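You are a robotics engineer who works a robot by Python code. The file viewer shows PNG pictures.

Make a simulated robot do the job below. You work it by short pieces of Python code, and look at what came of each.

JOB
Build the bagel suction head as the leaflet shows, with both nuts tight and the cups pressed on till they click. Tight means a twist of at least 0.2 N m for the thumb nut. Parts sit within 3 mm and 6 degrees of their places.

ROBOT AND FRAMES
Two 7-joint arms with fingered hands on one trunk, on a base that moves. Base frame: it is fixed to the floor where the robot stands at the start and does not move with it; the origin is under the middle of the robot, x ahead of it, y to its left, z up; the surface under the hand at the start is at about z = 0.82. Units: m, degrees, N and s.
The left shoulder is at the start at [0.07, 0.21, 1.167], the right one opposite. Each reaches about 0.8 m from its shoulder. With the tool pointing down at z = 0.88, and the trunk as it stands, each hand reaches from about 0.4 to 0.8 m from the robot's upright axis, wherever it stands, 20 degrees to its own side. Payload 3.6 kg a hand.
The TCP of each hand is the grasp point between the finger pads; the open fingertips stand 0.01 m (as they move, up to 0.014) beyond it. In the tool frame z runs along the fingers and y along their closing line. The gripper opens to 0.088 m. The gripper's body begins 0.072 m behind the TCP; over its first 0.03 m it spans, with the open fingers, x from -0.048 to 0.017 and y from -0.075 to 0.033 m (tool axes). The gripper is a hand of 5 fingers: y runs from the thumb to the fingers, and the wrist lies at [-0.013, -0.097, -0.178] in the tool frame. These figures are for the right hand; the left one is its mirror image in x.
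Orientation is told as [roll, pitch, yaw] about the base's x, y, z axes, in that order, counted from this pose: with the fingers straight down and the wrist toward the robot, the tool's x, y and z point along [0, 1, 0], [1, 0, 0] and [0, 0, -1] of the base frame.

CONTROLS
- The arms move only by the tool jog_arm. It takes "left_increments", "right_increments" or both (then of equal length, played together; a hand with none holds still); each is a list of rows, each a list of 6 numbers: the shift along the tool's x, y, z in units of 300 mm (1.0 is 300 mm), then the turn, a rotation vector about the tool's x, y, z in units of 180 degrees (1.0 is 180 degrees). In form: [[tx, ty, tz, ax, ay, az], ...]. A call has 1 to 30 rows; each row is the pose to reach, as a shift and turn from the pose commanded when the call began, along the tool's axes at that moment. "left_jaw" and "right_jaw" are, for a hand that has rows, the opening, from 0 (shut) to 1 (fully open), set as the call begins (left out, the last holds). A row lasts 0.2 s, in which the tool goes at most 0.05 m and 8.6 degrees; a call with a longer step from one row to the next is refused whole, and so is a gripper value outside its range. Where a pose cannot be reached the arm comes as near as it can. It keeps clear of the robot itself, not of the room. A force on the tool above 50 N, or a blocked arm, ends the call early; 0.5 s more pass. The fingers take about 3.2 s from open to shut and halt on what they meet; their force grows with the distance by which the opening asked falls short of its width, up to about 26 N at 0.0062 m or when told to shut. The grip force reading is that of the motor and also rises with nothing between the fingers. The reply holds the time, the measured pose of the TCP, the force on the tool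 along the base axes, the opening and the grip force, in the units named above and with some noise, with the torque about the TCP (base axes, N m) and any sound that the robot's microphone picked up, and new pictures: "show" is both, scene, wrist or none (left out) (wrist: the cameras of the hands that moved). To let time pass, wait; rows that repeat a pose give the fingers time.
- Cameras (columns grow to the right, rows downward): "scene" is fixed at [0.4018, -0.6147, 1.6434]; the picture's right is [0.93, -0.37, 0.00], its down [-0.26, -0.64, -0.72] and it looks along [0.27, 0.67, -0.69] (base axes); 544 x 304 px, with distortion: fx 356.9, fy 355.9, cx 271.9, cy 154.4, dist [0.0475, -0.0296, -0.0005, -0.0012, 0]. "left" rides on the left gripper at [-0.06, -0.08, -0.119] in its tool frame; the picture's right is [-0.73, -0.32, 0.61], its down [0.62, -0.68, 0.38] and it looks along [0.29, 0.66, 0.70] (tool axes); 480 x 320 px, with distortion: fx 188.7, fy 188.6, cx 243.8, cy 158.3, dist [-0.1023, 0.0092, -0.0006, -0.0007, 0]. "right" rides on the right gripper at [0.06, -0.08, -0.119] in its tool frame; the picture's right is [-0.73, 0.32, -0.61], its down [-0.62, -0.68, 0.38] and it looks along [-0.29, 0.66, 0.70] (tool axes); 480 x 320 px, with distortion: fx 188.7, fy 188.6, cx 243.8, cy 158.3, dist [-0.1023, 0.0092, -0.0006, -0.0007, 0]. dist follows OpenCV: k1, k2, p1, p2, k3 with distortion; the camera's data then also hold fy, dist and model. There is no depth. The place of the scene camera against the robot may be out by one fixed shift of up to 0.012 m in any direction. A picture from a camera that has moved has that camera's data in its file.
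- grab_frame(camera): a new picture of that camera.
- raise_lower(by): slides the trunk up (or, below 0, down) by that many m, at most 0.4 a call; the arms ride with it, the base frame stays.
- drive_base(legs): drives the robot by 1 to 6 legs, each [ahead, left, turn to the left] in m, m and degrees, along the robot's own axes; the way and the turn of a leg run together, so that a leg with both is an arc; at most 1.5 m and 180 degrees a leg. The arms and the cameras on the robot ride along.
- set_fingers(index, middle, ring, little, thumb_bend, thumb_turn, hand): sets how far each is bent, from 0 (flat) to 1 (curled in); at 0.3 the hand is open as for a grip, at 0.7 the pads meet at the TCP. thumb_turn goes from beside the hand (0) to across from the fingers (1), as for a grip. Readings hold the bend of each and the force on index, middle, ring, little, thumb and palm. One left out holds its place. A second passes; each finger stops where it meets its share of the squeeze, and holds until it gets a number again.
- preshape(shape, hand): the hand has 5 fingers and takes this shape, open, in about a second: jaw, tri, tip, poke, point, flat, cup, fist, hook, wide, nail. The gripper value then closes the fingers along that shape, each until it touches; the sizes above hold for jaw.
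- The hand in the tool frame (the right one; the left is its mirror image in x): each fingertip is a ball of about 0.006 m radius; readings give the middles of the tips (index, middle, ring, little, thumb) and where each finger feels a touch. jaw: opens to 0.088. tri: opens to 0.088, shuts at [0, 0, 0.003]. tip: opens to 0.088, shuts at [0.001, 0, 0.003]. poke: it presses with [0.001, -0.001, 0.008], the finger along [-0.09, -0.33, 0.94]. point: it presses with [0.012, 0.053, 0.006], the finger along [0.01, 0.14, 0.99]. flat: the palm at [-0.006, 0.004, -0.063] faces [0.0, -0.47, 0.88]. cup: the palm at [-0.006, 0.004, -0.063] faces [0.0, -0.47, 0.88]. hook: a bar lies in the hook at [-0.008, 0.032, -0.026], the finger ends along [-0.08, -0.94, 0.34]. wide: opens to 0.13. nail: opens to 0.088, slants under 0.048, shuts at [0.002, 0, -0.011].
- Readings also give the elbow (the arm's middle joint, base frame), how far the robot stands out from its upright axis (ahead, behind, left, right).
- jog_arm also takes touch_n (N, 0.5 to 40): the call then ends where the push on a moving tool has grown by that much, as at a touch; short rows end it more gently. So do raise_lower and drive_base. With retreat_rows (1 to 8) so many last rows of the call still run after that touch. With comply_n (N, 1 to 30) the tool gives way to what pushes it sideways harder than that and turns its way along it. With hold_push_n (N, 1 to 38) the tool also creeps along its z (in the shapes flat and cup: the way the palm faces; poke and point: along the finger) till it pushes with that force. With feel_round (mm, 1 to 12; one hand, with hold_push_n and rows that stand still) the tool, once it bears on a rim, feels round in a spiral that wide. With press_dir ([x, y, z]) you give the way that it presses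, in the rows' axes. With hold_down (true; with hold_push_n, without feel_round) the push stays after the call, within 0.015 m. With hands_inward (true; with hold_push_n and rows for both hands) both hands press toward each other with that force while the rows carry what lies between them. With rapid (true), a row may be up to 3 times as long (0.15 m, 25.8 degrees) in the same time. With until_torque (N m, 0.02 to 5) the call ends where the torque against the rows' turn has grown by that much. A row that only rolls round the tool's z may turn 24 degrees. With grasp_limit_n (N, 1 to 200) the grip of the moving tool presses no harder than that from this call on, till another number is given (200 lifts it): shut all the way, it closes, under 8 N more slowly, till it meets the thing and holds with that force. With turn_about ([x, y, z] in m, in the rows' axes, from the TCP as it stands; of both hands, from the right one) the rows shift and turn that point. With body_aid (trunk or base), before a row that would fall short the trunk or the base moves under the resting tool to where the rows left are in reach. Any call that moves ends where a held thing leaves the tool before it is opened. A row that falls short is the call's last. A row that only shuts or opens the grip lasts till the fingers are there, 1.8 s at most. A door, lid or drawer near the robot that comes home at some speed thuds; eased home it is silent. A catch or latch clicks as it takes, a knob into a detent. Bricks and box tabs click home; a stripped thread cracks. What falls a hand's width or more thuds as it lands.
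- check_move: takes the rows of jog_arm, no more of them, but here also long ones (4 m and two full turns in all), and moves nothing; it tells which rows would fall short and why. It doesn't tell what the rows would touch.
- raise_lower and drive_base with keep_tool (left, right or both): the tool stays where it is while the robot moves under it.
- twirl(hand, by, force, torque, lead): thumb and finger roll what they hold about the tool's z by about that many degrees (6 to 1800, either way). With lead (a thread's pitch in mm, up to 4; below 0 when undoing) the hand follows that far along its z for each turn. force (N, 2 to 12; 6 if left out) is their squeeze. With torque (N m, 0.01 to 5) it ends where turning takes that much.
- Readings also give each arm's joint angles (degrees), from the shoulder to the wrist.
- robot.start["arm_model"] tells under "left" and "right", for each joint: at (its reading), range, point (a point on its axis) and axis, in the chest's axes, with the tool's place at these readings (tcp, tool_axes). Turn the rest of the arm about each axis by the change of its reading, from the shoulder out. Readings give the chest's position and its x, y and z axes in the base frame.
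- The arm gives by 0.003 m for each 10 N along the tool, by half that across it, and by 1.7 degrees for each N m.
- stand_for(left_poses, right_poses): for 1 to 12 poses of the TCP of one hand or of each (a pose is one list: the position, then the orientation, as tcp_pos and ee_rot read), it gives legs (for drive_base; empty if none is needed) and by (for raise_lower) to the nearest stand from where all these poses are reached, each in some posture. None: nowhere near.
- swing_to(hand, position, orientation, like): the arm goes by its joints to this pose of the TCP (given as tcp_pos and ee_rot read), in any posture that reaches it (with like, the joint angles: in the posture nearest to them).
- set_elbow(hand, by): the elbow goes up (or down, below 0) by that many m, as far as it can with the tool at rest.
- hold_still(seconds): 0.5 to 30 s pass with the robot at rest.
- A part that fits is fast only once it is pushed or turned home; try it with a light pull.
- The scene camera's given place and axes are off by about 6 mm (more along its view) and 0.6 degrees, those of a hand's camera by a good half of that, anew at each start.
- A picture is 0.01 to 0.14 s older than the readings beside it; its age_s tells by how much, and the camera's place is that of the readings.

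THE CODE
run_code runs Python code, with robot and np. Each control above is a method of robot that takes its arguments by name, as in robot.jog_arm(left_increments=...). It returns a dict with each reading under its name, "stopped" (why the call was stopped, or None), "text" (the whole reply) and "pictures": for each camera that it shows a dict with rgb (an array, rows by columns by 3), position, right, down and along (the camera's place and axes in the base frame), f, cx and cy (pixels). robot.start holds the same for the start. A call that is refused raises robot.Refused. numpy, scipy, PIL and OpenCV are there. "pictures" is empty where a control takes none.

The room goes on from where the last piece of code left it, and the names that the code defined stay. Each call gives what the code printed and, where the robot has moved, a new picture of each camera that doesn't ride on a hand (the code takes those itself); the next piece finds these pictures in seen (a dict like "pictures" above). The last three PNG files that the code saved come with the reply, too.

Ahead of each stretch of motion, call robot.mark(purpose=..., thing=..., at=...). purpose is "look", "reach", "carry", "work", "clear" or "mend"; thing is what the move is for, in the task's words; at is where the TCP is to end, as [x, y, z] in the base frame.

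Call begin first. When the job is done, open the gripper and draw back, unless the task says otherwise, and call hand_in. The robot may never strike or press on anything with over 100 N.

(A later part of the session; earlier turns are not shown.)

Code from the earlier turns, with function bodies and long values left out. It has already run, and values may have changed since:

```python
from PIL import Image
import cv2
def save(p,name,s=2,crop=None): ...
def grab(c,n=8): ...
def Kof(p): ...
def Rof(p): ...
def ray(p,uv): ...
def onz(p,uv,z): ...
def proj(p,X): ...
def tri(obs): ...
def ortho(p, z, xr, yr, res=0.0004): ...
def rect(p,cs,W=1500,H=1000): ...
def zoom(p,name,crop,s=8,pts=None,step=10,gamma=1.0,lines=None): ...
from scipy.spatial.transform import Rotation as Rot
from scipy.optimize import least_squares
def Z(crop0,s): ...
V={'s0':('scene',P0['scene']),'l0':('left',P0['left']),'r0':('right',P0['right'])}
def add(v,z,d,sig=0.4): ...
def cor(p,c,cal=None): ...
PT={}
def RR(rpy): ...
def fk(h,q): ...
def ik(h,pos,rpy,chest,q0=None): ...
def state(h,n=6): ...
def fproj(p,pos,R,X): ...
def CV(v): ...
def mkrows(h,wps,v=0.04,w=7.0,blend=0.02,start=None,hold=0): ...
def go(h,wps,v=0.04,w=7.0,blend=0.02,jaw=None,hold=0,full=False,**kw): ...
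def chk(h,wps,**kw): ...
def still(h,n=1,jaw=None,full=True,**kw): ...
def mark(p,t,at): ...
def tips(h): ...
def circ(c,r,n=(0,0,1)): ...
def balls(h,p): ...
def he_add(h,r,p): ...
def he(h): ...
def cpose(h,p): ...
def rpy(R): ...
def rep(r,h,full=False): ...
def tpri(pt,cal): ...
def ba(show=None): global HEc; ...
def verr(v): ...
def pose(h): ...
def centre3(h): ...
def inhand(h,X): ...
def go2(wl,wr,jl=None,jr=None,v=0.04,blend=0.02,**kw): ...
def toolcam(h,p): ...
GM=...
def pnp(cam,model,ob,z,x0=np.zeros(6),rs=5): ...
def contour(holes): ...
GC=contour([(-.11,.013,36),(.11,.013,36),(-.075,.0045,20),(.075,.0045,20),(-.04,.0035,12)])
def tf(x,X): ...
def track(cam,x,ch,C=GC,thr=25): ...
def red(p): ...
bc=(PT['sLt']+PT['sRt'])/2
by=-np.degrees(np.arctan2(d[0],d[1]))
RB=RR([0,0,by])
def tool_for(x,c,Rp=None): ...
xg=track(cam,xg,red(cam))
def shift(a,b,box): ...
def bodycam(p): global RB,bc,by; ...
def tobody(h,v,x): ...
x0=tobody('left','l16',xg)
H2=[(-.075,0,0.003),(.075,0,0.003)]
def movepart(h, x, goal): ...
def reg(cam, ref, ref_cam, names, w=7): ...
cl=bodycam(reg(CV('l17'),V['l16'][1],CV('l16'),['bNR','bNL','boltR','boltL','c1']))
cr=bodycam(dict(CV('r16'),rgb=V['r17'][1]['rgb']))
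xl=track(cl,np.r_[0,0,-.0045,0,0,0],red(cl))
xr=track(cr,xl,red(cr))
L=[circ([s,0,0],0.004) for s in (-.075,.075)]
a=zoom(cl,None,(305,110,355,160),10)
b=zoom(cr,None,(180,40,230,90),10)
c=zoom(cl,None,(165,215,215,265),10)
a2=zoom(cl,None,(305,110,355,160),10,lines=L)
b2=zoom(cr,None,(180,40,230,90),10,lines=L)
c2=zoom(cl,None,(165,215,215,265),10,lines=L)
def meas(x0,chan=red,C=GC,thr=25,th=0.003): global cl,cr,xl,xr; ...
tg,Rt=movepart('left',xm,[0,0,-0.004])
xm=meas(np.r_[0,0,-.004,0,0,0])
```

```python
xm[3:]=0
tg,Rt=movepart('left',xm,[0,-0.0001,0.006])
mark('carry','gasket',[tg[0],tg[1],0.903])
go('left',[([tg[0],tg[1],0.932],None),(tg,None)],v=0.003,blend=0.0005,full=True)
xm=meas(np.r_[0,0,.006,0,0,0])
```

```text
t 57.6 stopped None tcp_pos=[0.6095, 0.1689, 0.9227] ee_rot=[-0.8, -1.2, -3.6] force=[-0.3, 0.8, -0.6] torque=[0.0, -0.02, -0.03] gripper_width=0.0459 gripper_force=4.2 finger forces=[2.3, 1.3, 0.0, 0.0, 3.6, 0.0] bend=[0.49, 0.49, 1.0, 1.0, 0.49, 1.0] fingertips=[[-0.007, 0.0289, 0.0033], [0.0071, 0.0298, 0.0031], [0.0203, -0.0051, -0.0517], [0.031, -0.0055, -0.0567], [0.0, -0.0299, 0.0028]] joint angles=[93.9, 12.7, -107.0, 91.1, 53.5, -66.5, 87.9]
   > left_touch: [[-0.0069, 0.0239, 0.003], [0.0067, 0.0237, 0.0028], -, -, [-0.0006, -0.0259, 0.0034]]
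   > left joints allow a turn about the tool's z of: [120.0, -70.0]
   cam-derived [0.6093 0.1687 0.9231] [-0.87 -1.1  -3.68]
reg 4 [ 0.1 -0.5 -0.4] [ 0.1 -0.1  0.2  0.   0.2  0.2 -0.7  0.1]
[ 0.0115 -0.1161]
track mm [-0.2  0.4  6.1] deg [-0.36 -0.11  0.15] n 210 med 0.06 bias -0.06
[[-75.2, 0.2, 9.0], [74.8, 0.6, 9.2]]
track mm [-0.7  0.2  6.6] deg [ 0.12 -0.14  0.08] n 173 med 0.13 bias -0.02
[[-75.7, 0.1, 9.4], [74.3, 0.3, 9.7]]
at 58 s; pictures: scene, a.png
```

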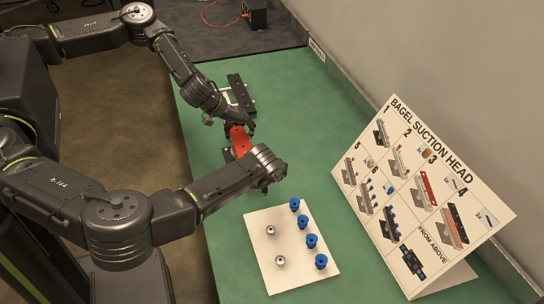

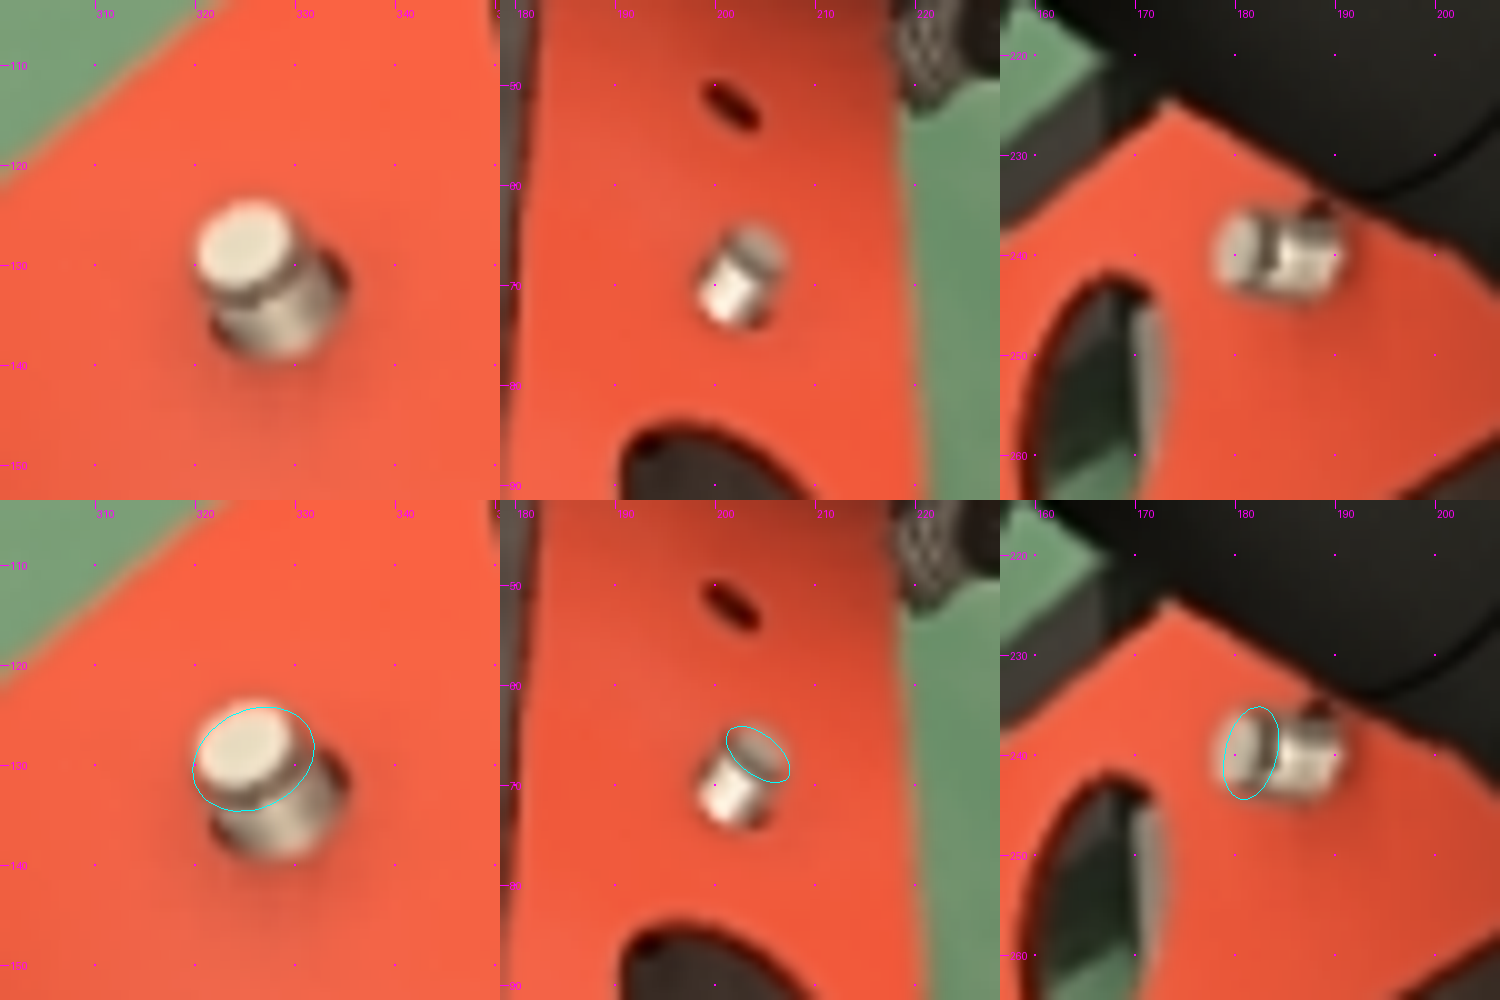

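```python
xm[3:]=0
tg,Rt=movepart('left',xm,[0,0,0.0262])
go('left',[(tg,None)],v=0.005,touch_n=4,full=True)
xm=meas(np.r_[0,0,.026,0,0,0])
if xm[2]>0.022:
    mark('clear','gasket',tg)
    still('left',1,jaw=0.72)
    xm=meas(np.r_[0,0,.028,0,0,0])
zoom(cl,'b.png',(140,30,460,320),4);zoom(cr,'c.png',(130,0,260,150),7)
```

```text
t 59.2 stopped None tcp_pos=[0.6091, 0.1705, 0.904] ee_rot=[-0.8, -1.2, -3.6] force=[-0.5, 0.7, -0.2] torque=[0.01, 0.02, 0.02] gripper_width=0.0465 gripper_force=3.9 finger forces=[1.9, 1.4, 0.0, 0.1, 3.6, 0.1] bend=[0.49, 0.49, 1.0, 1.0, 0.48, 1.0] fingertips=[[-0.0066, 0.0296, 0.0035], [0.0071, 0.0298, 0.0031], [0.0203, -0.0051, -0.0517], [0.031, -0.0055, -0.0567], [0.0009, -0.0302, 0.0028]] joint angles=[91.8, 12.4, -107.8, 90.1, 51.2, -65.5, 88.8]
   > left_touch: [[-0.0066, 0.0238, 0.0044], [0.007, 0.0242, 0.0023], -, -, [0.0008, -0.0261, 0.003]]
   > left joints allow a turn about the tool's z of: [50.0, -70.0]
   cam-derived [0.6094 0.1696 0.9039] [-0.8  -1.15 -3.62]
reg 3 [-0.4 -0.4  0.3] [ 0.1  0.   0.1  0.1 -0.2 -0.1]
[-0.0231 -0.0429]
track mm [ 0.5  0.1 24.8] deg [-0.54  1.08  0.33] n 185 med 0.06 bias -0.16
[[-74.5, -0.3, 29.2], [75.5, 0.6, 26.4]]
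track mm [-1.2  0.3 25.1] deg [0.4  0.3  0.62] n 140 med 0.1 bias -0.08
[[-76.2, -0.6, 28.5], [73.8, 1.0, 27.7]]
t 60.6 stopped None tcp_pos=[0.6094, 0.1707, 0.9041] ee_rot=[-0.8, -1.2, -3.6] force=[-0.4, 0.4, -0.2] torque=[-0.06, -0.02, -0.02] gripper_width=0.0654 gripper_force=0.0 finger forces=[0.0, 0.0, 0.0, 0.0, 0.0, 0.0] bend=[0.41, 0.41, 0.97, 0.98, 0.4, 0.99] fingertips=[[-0.0072, 0.0367, 0.0048], [0.007, 0.0369, 0.0028], [0.0211, -0.0051, -0.0491], [0.0303, -0.0067, -0.053], [0.0004, -0.0393, 0.0029]] joint angles=[91.8, 12.4, -107.8, 90.1, 51.2, -65.5, 88.7]
   > left_mean force: [-0.09, 0.12, -0.15]
   > left joints allow a turn about the tool's z of: [50.0, -70.0]
   cam-derived [0.6096 0.1699 0.904 ] [-0.8  -1.17 -3.64]
reg 3 [-0.4 -0.4  0.2] [ 0.1  0.1  0.1  0.1 -0.3 -0.1]
[-0.0005 -0.0633]
track mm [ 0.8  0.5 27. ] deg [-0.82  0.18  0.  ] n 174 med 0.06 bias -0.33
[[-74.2, 0.5, 30.2], [75.8, 0.5, 29.8]]
track mm [ 0.1  0.4 27.5] deg [-0.42 -0.25  0.17] n 158 med 0.14 bias -0.04
[[-74.9, 0.2, 30.2], [75.1, 0.7, 30.8]]
at 61 s; pictures: scene, a.png, b.png, c.png
```

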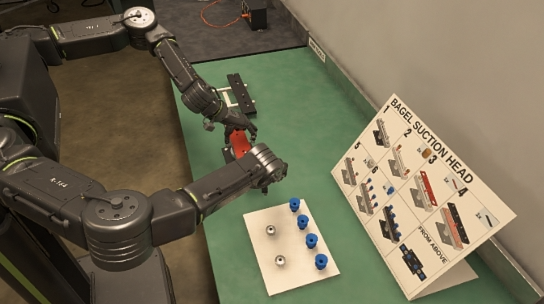

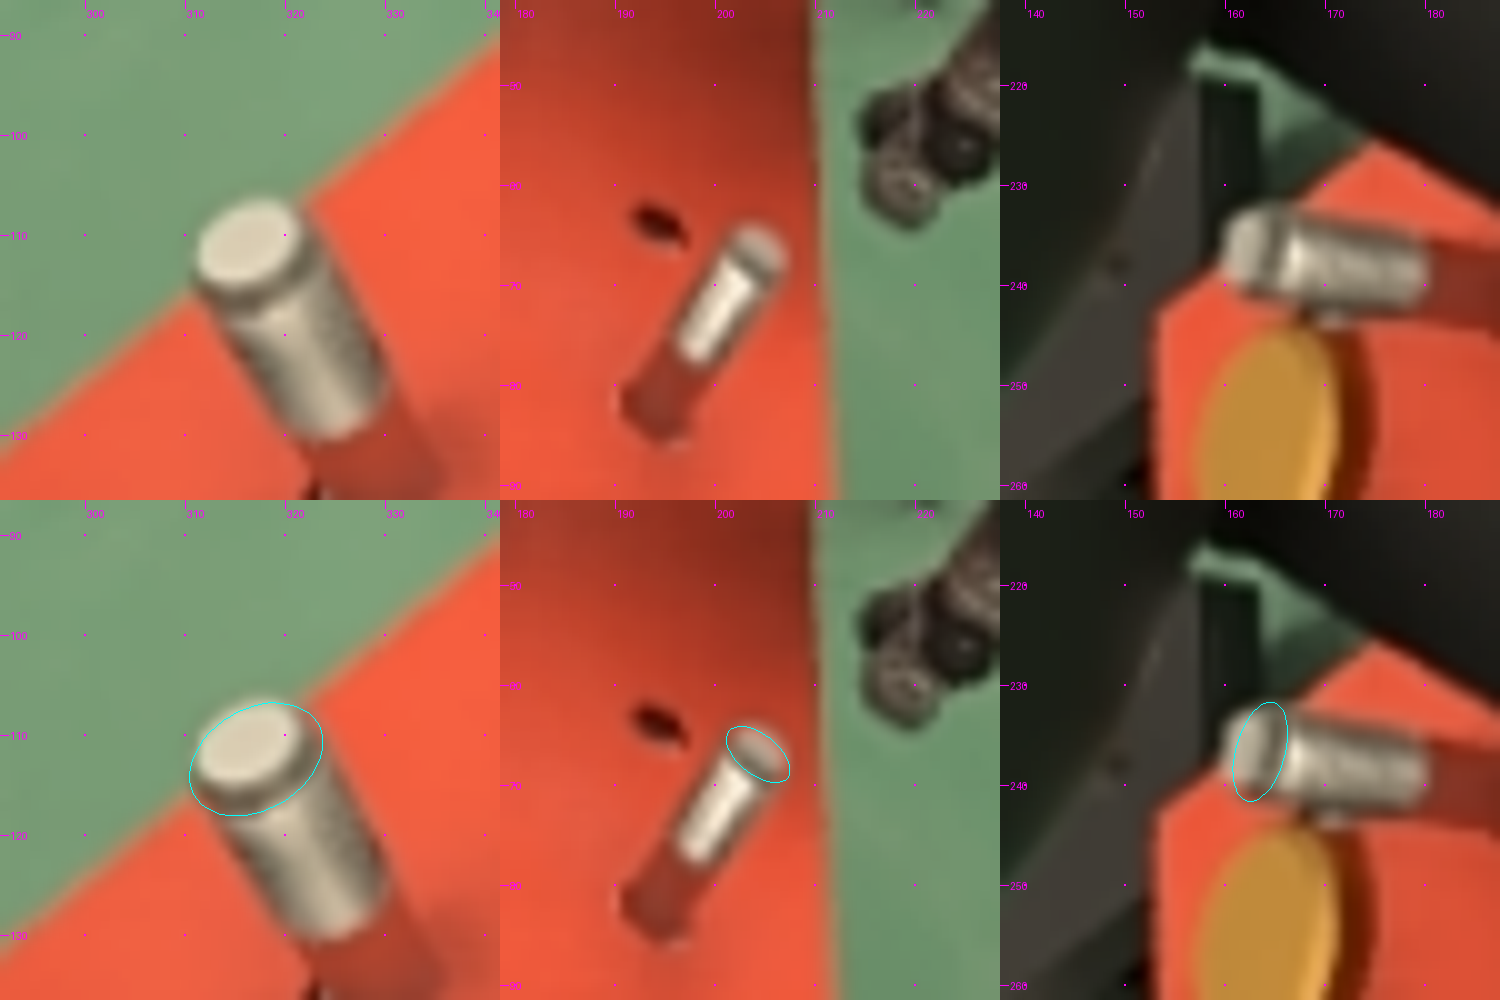

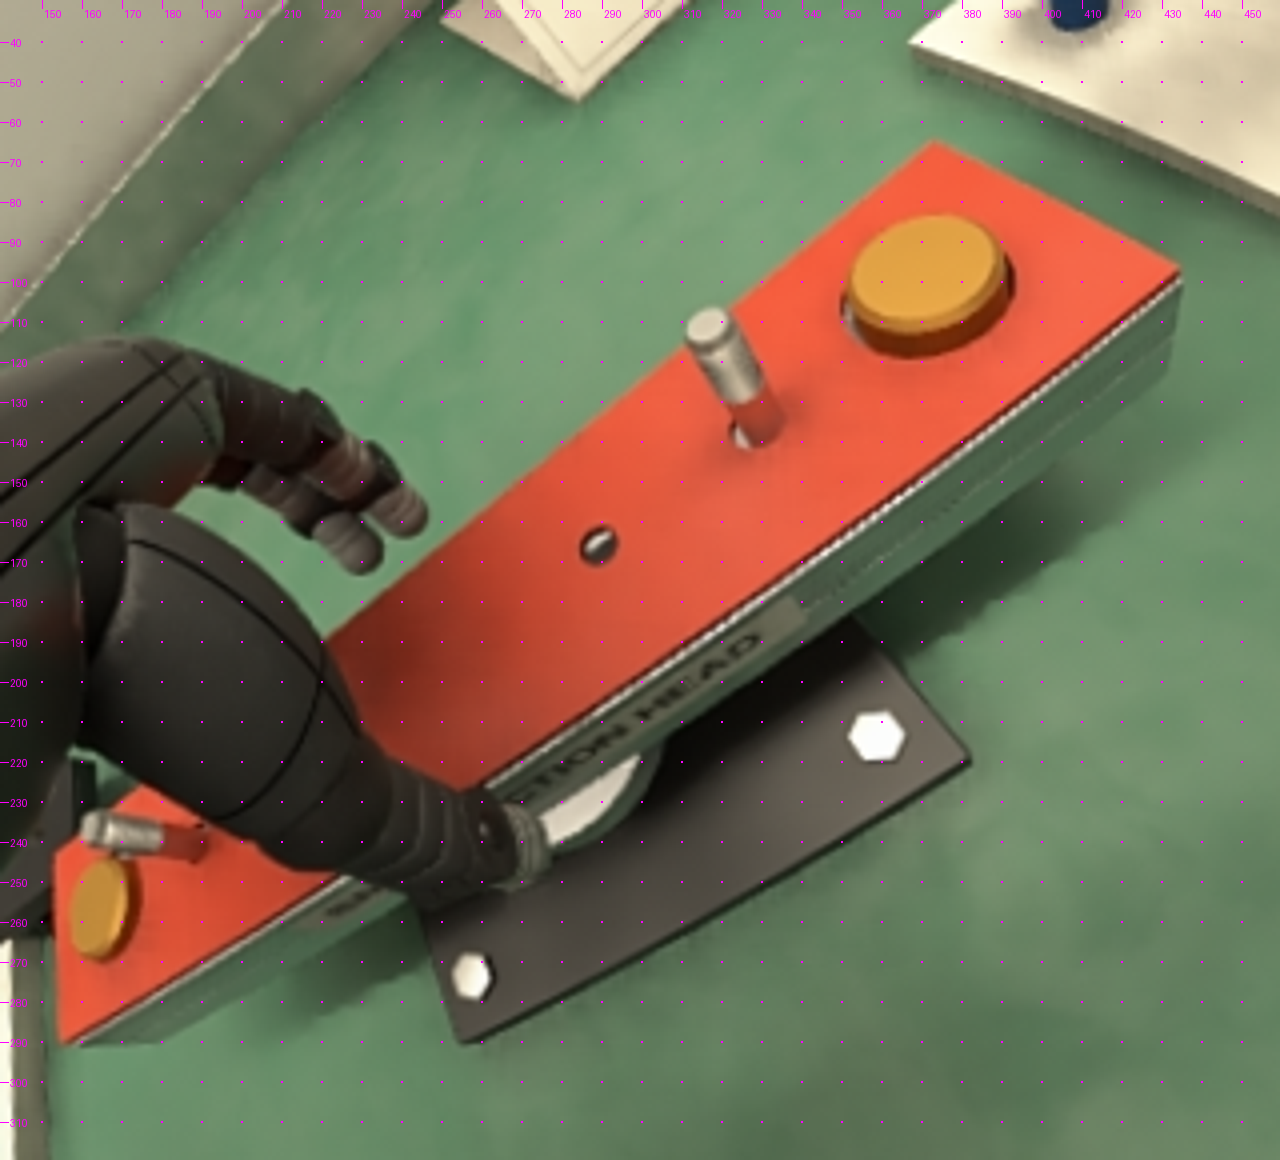

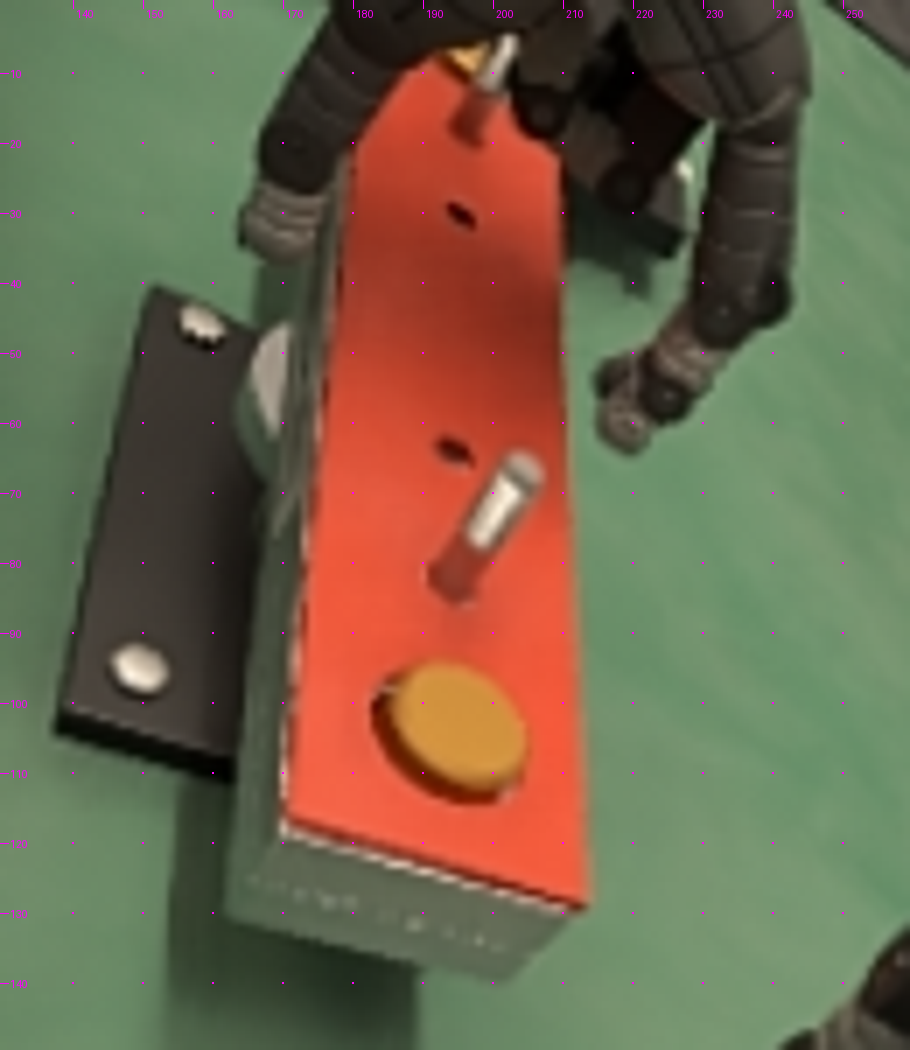

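```python
pc=(PT['psL']+PT['psR'])/2;print(pc,np.degrees(np.arctan2(*(PT['pn1']-PT['pn4'])[:2])))
p0,_=pose('left')
tg=[pc[0],pc[1],0.846];o=[0,-0.8,-3.8]
wps=[([p0[0],p0[1],0.965],None),([0.69,0.36,0.96],o),([tg[0],tg[1],0.90],o),(tg,o)]
chk('left',wps)
mark('reach','plate',tg)
go('left',wps,blend=0.015,full=True)
V['l18']=('left',grab('left'));p=CV('l18')
zoom(p,'a.png',(140,30,460,320),4,pts=[PT[k] for k in PT if k[0]=='p' and k[1]!='k'],gamma=0.7)
```

```text
[0.7145 0.5033 0.8487] 3.608184108021931
every row is in reach
left fingertips at the last pose, as now bent (base frame): [[0.751, 0.493, 0.842], [0.752, 0.507, 0.843], [0.71, 0.524, 0.894], [0.708, 0.534, 0.898], [0.676, 0.505, 0.842]]
t 64.3 stopped None tcp_pos=[0.7149, 0.5029, 0.8469] ee_rot=[-0.2, -1.3, -3.9] force=[0.3, 1.0, 0.9] torque=[0.03, -0.01, -0.03] gripper_width=0.0655 gripper_force=0.2 finger forces=[0.1, 0.0, 0.0, 0.0, 0.0, 0.0] bend=[0.41, 0.41, 0.95, 0.96, 0.4, 0.99] fingertips=[[-0.0072, 0.0367, 0.0048], [0.007, 0.0369, 0.0028], [0.0212, -0.0069, -0.0462], [0.0312, -0.0069, -0.0521], [0.0004, -0.0393, 0.0029]] joint angles=[84.2, 42.5, -108.8, 66.8, 72.3, -32.9, 35.3]
   > left joints allow a turn about the tool's z of: [0.0, -90.0]
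   cam-derived [0.7141 0.5035 0.8466] [-0.04 -1.14 -4.01]
at 64 s; pictures: scene, a.png
```

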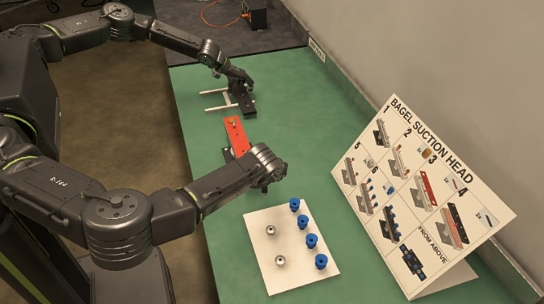

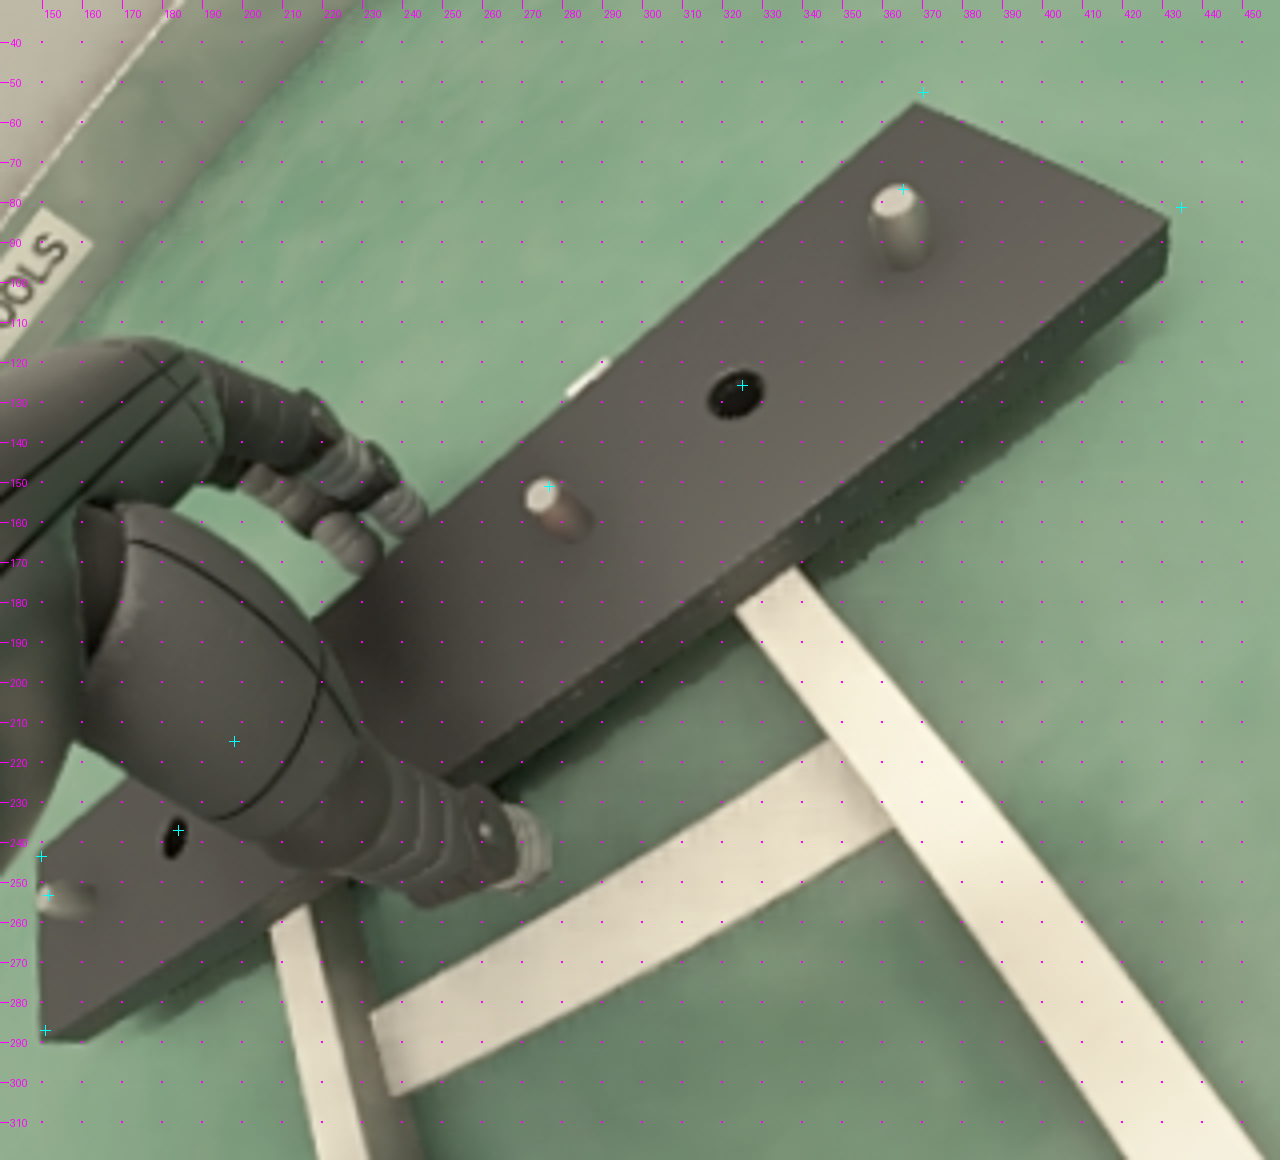

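```python
PM=dict(pFR=(-.135,.025,0),pNR=(-.135,-.025,0),pFL=(.135,.025,0),pNL=(.135,-.025,0),psR=(-.075,0,0),psL=(.075,0,0),pn4=(-.11,0,-.012),pn3=(-.04,0,-.012),pn2=(.04,0,-.012),pn1=(.11,0,-.012),pNRb=(-.135,-.025,.012),pNLb=(.135,-.025,.012),pFRb=(-.135,.025,.012))
z=Z((140,30),4)
ob=dict(pFR=(915,100),pNR=(1172,218),psR=(736,395),psL=(175,838),pn4=(893,200),pn3=(541,496),pn1=(43,898),pNL=(38,1043),pNRb=(1167,274),pNLb=(84,1043))
xp=pnp(toolcam('left',V['l18'][1]),PM,ob,z)
add('l18',z,{k:v for k,v in ob.items() if k[-1]!='b'},0.5)
```

```text
pnp mm [ 0.8  0.3 -2.9] deg [ 1.37  0.21 -0.32] sd [0.2 0.1 0.2] [0.41 0.1  0.07] res [0.1 0.1 0.2 0.2 0.5 0.  0.2 0.3 0.4 0.3]
at 64 s; pictures: none, as the robot has not moved
```

```python
r=still('left',1,jaw=0.42,grasp_limit_n=18)
if r['left_gripper_width']>0.042 and min(r['left_finger forces'][:2])>2:
    p0,R=pose('left')
    mark('carry','plate',[0.608,0.1685,0.945])
    go('left',[(p0+[0,0,0.02],None)],v=0.01,full=True)
V['l19']=('left',grab('left'));cam=toolcam('left',V['l19'][1])
zoom(cam,'a.png',(140,30,460,320),4,pts=tf(xp,list(PM.values())),gamma=0.7)
```

```text
t 65.7 stopped None tcp_pos=[0.7132, 0.5017, 0.8474] ee_rot=[-0.3, -1.3, -3.9] force=[0.5, 0.3, 0.2] torque=[-0.01, -0.01, 0.01] gripper_width=0.0412 gripper_force=18.1 finger forces=[8.8, 9.0, 0.0, 0.0, 17.4, 0.1] bend=[0.51, 0.51, 0.99, 1.0, 0.51, 1.0] fingertips=[[-0.0077, 0.0267, 0.0032], [0.0069, 0.0268, 0.0028], [0.0209, -0.0056, -0.0512], [0.0297, -0.007, -0.0561], [-0.0004, -0.03, 0.0028]] joint angles=[84.2, 42.5, -108.8, 66.8, 72.2, -32.9, 35.5]
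   > left_mean force: [0.11, 0.11, 0.07]
   > left_touch: [[-0.0083, 0.0242, 0.0031], [0.0071, 0.0242, 0.0033], -, -, [-0.0004, -0.0252, 0.0028]]
   > left joints allow a turn about the tool's z of: [0.0, -90.0]
   cam-derived [0.7136 0.5018 0.8476] [-0.14 -1.13 -4.01]
at 66 s; pictures: scene, a.png
```

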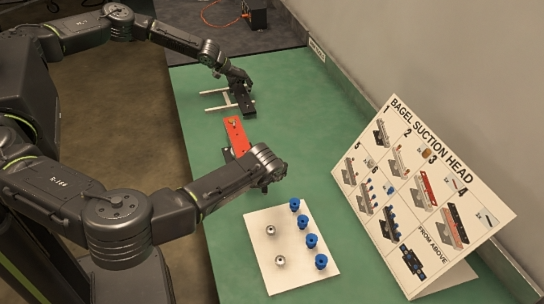

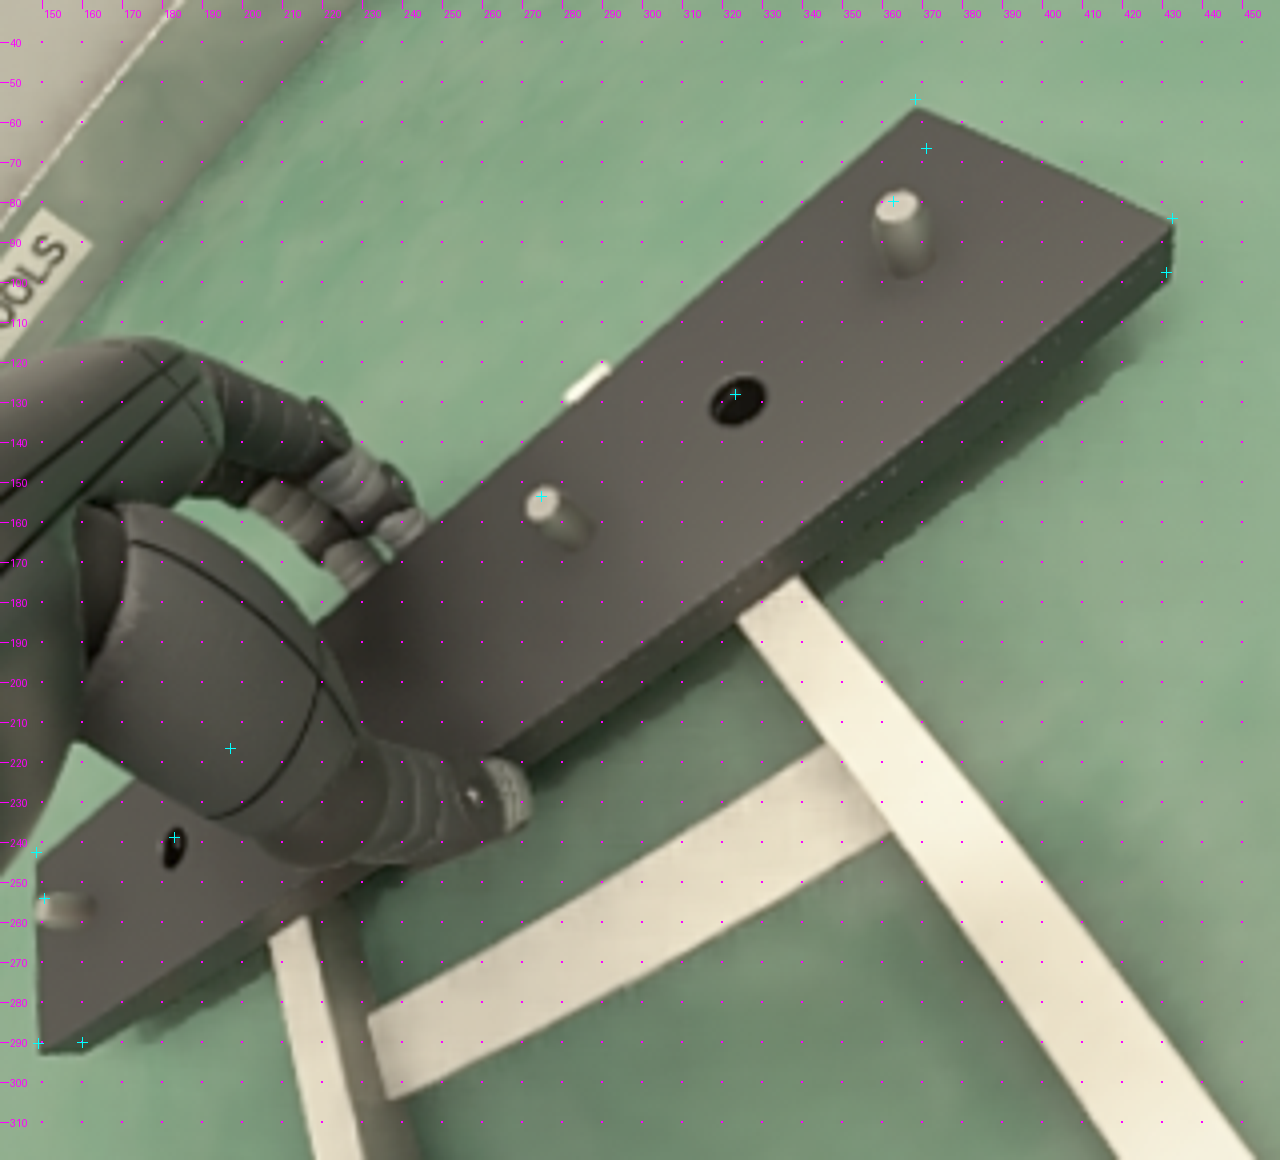

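```python
p0,R=pose('left')
mark('carry','plate',[0.608,0.1685,0.946])
go('left',[(p0+[0,0,0.04],None),([0.69,0.47,0.965],None)],v=0.025,full=True)
V['l20']=('left',grab('left'));cam=toolcam('left',V['l20'][1])
zoom(cam,'a.png',(140,30,460,320),4,pts=tf(xp,list(PM.values())),gamma=0.7)
```

```text
t 67.6 stopped None tcp_pos=[0.6915, 0.4704, 0.9641] ee_rot=[-0.1, -1.3, -4.0] force=[0.2, -0.3, -2.3] torque=[-0.01, -0.04, 0.02] gripper_width=0.0405 gripper_force=15.9 finger forces=[7.7, 7.8, 0.1, 0.0, 15.6, 0.0] bend=[0.51, 0.51, 1.0, 1.0, 0.52, 1.0] fingertips=[[-0.0077, 0.0267, 0.0032], [0.0069, 0.0268, 0.0028], [0.0215, -0.0046, -0.0549], [0.0304, -0.0044, -0.0599], [-0.0009, -0.0303, 0.0026]] joint angles=[99.1, 47.9, -108.2, 83.8, 72.4, -47.7, 41.9]
   > left_touch: [[-0.0067, 0.0243, 0.0034], [0.0077, 0.0233, 0.0035], -, -, [-0.0012, -0.0261, 0.0028]]
   > left joints allow a turn about the tool's z of: [70.0, -90.0]
   cam-derived [0.6916 0.4701 0.9643] [-0.08 -1.17 -3.97]
at 68 s; pictures: scene, a.png
```

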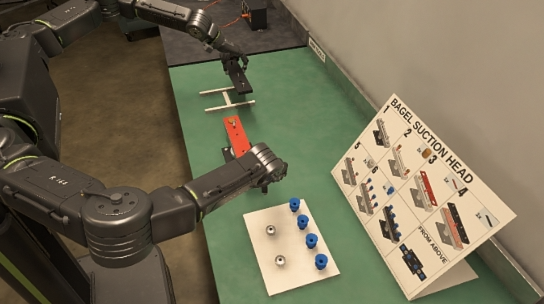

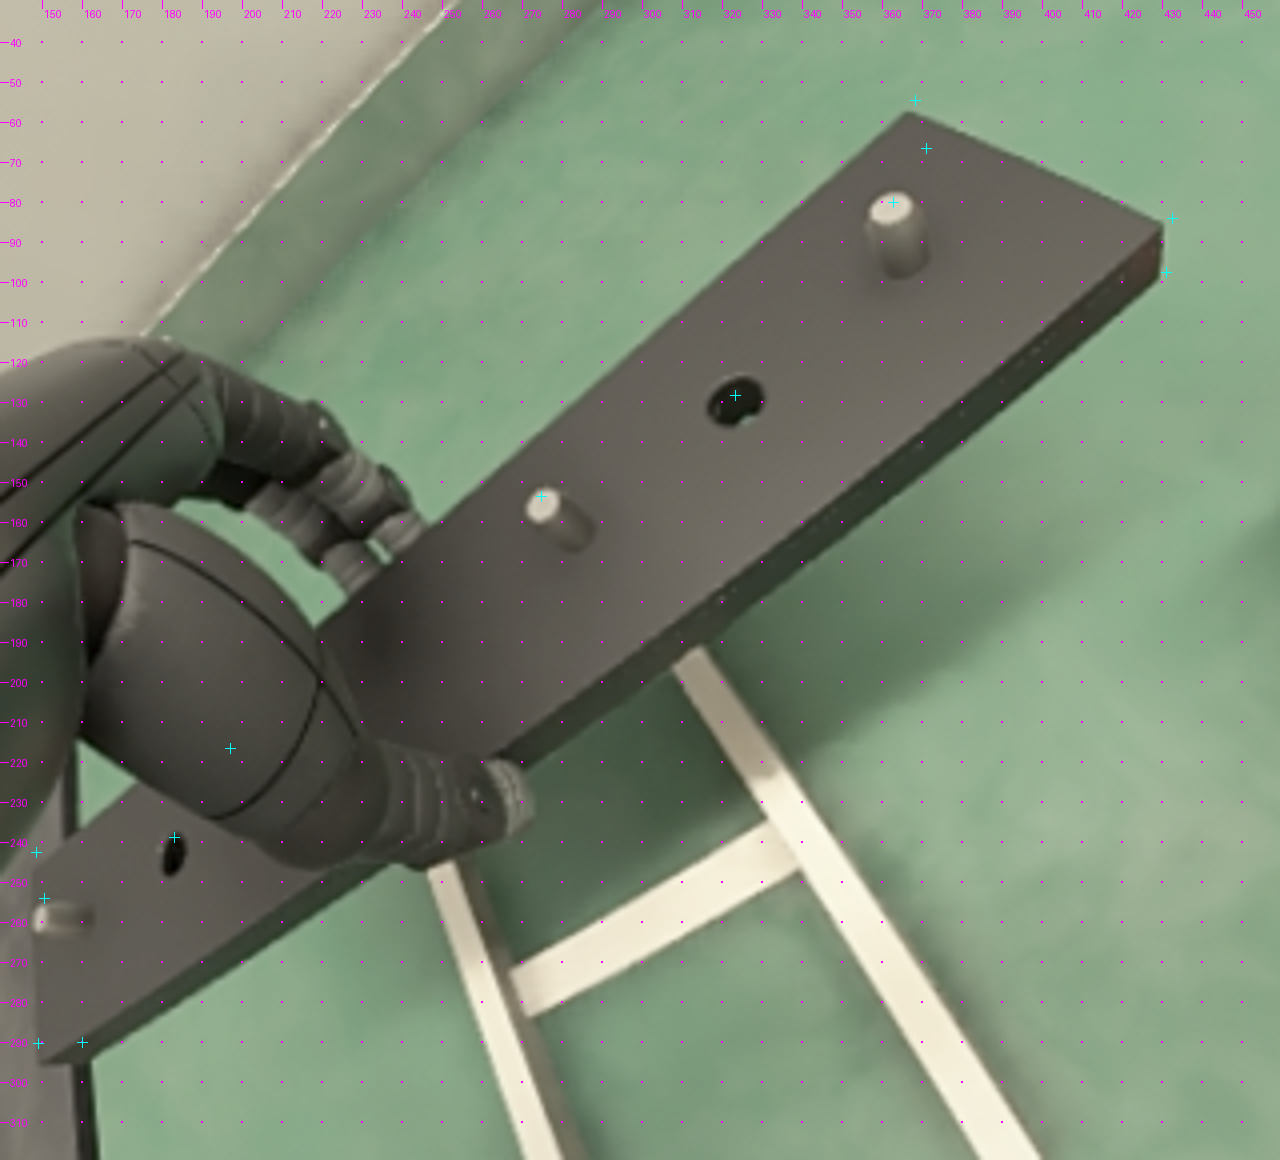

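```python
ob=dict(pFR=(907,109),pNR=(1165,224),psR=(735,401),psL=(174,854),pn4=(890,208),pn3=(543,505),pn1=(41,918),pNL=(36,1066),pNRb=(1161,280),pNLb=(84,1064))
xp=pnp(cam,PM,ob,z)
tg,Rt=tool_for(xp,[bc[0],bc[1],0.9455])
wps=[([tg[0]+0.003,tg[1]+0.015,0.962],Rt),(tg,Rt)]
mark('carry','plate',tg)
go('left',wps,v=0.03,full=True,hold=1)
V['l21']=('left',grab('left'));V['r21']=('right',grab('right'))
cl=bodycam(reg(CV('l21'),V['l16'][1],CV('l16'),['boltR','boltL','c1']))
cr=bodycam(dict(CV('r16'),rgb=V['r21'][1]['rgb']));print(shift(V['r16'][1],V['r21'][1],(130,85,158,115)))
x0=tobody('left','l21',xp);print(x0)
zoom(cl,'a.png',(140,30,460,320),4,gamma=0.7)
zoom(cr,'b.png',(130,0,260,150),7,gamma=0.7)
```

```text
pnp mm [ 1.5 -1.8 -2.6] deg [ 1.09  0.63 -1.53] sd [0.2 0.1 0.2] [0.41 0.1  0.07] res [0.2 0.2 0.3 0.1 0.5 0.1 0.1 0.3 0.8 0.5]
t 71.4 stopped None tcp_pos=[0.6098, 0.1665, 0.941] ee_rot=[-0.7, -1.2, -5.2] force=[-0.1, 0.6, -2.2] torque=[0.02, -0.01, -0.02] gripper_width=0.0408 gripper_force=15.9 finger forces=[7.3, 8.4, 0.0, 0.0, 15.8, 0.0] bend=[0.51, 0.51, 1.0, 1.0, 0.52, 1.0] fingertips=[[-0.0067, 0.027, 0.0042], [0.0068, 0.0268, 0.0041], [0.0215, -0.0046, -0.0549], [0.0304, -0.0044, -0.0599], [-0.0002, -0.0299, 0.0035]] joint angles=[95.7, 13.2, -105.9, 91.5, 55.7, -66.6, 85.2]
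   > left_touch: [[-0.0073, 0.0233, 0.0027], [0.0072, 0.0232, 0.0028], -, -, [-0.0002, -0.0269, 0.0031]]
   > left joints allow a turn about the tool's z of: [110.0, -70.0]
   cam-derived [0.6097 0.1668 0.9403] [-0.69 -1.02 -5.23]
reg 3 [ 0.4 -0.6  0.9] [ 0.2 -0.1  0.   0.1 -0.3 -0. ]
[-0.0157 -0.1593]
[ 0.0004  0.     -0.015   0.0015 -0.0013 -0.0001]
at 71 s; pictures: scene, a.png, b.png
```

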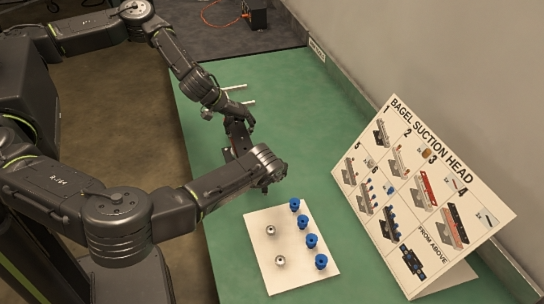

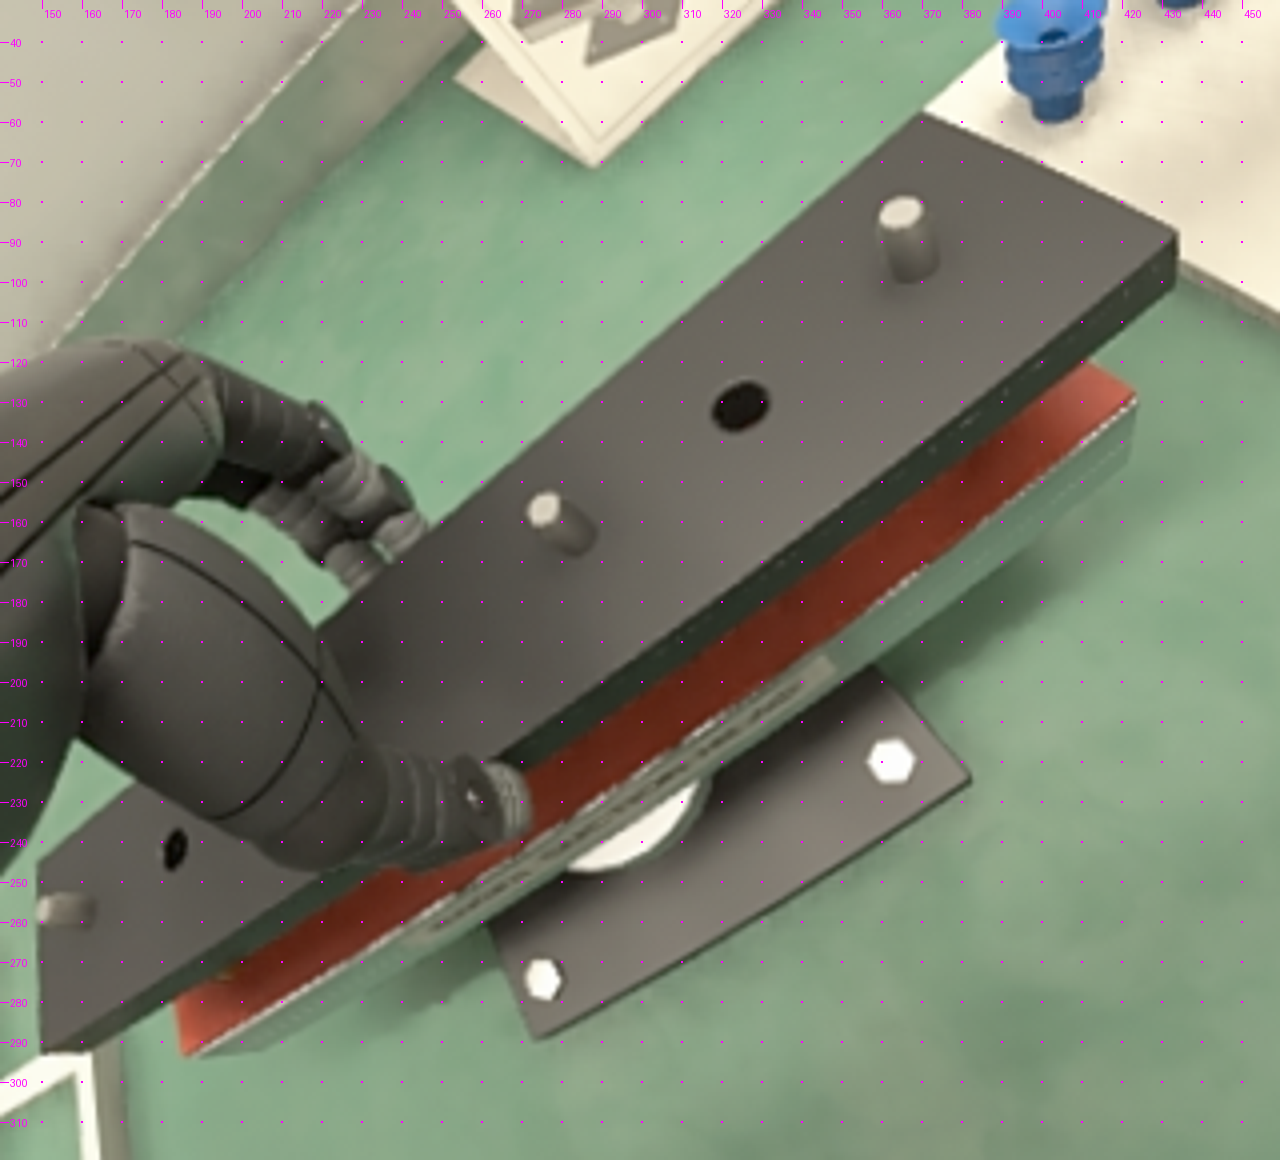

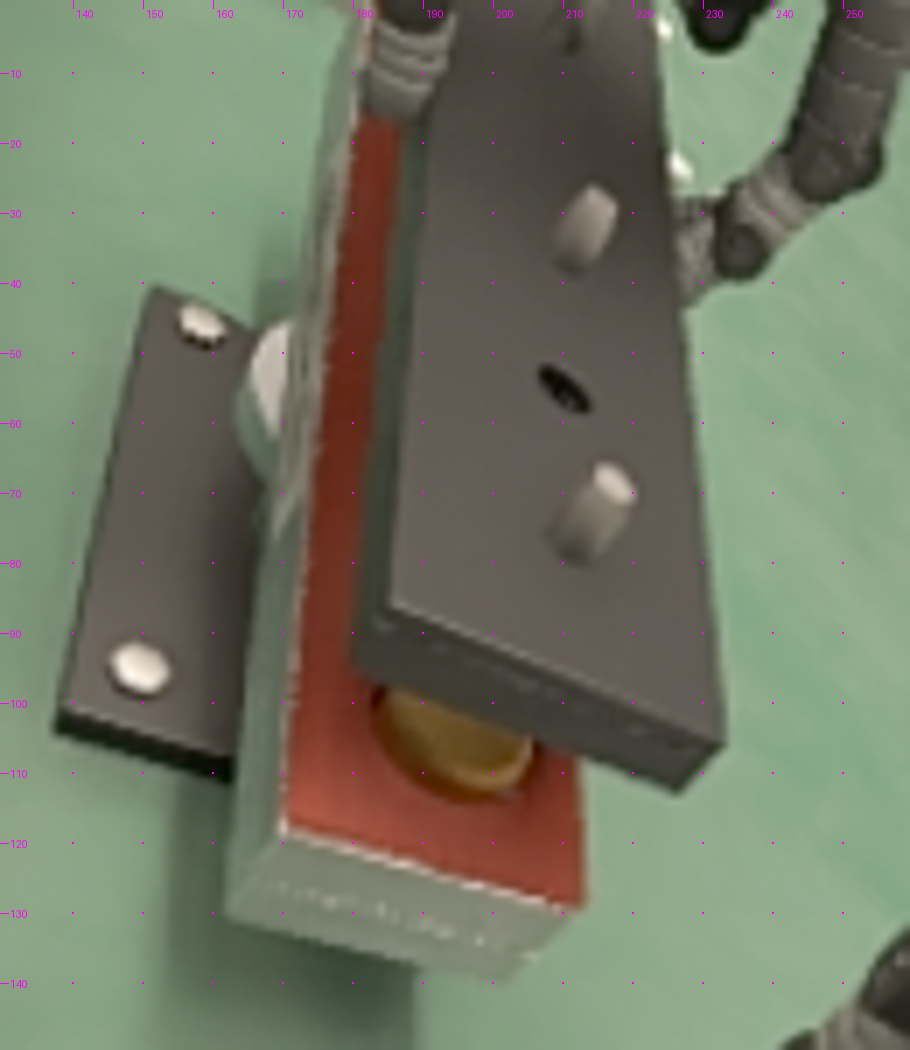

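```python
zl=Z((140,30),4);zr=Z((130,0),7)
obl=dict(pFR=(922,110),pNR=(1180,233),psR=(741,406),psL=(176,850),pn4=(901,212),pn3=(544,509),pn1=(44,909),pNL=(40,1054),pNRb=(1176,290),pNLb=(88,1052))
obr=dict(pFR=(726,743),pNR=(390,602),pFRb=(678,795),pNRb=(351,667),psR=(565,389),pn4=(613,483))
xl=pnp(cl,PM,obl,zl,x0);xr=pnp(cr,PM,obr,zr,x0)
H2=[(-.075,0,.012),(.075,0,.012)];print(tf(xl,H2)*1000,tf(xr,H2)*1000)
for k in ['pFR','pNR','psR','pn4','pNRb']:
    X,e=tri([(cl,zl(*obl[k])),(cr,zr(*obr[k]))]);print(k,((X-PM[k])*1000).round(1),e)
zoom(cl,'a.png',(140,30,460,320),4,gamma=0.7,pts=tf(np.r_[0.0006,0.0005,0.0272,0,0,0],[GM['gNR'],GM['gNL']]))
```

```text
pnp mm [ -0.1   0.4 -15.5] deg [ 0.   -0.5   1.23] sd [0.2 0.1 0.2] [0.41 0.1  0.07] res [0.2 0.4 0.4 0.4 0.7 0.3 0.3 0.2 1.  0.8]
pnp mm [  1.3  -0.6 -15.6] deg [ 0.5  -0.25  0.75] sd [0.9 1.1 1.2] [0.64 0.57 0.43] res [0.3 0.1 0.5 0.3 0.1 0.4]
[[-75.2283  -1.2004  -4.169 ]
 [ 74.7316   2.0081  -2.8583]] [[-73.7879  -1.725   -3.9224]
 [ 76.1979   0.2282  -3.2586]]
pFR [ -0.   -3.4 -17.3] [np.float64(0.1), np.float64(0.1)]
pNR [  0.9  -2.6 -17.2] [np.float64(0.0), np.float64(0.0)]
psR [ -0.2  -1.9 -17. ] [np.float64(0.2), np.float64(0.2)]
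pn4 [  0.2  -2.5 -17.4] [np.float64(0.2), np.float64(0.2)]
pNRb [  0.7  -2.8 -16.8] [np.float64(0.3), np.float64(0.3)]
at 71 s; pictures: a.png
```

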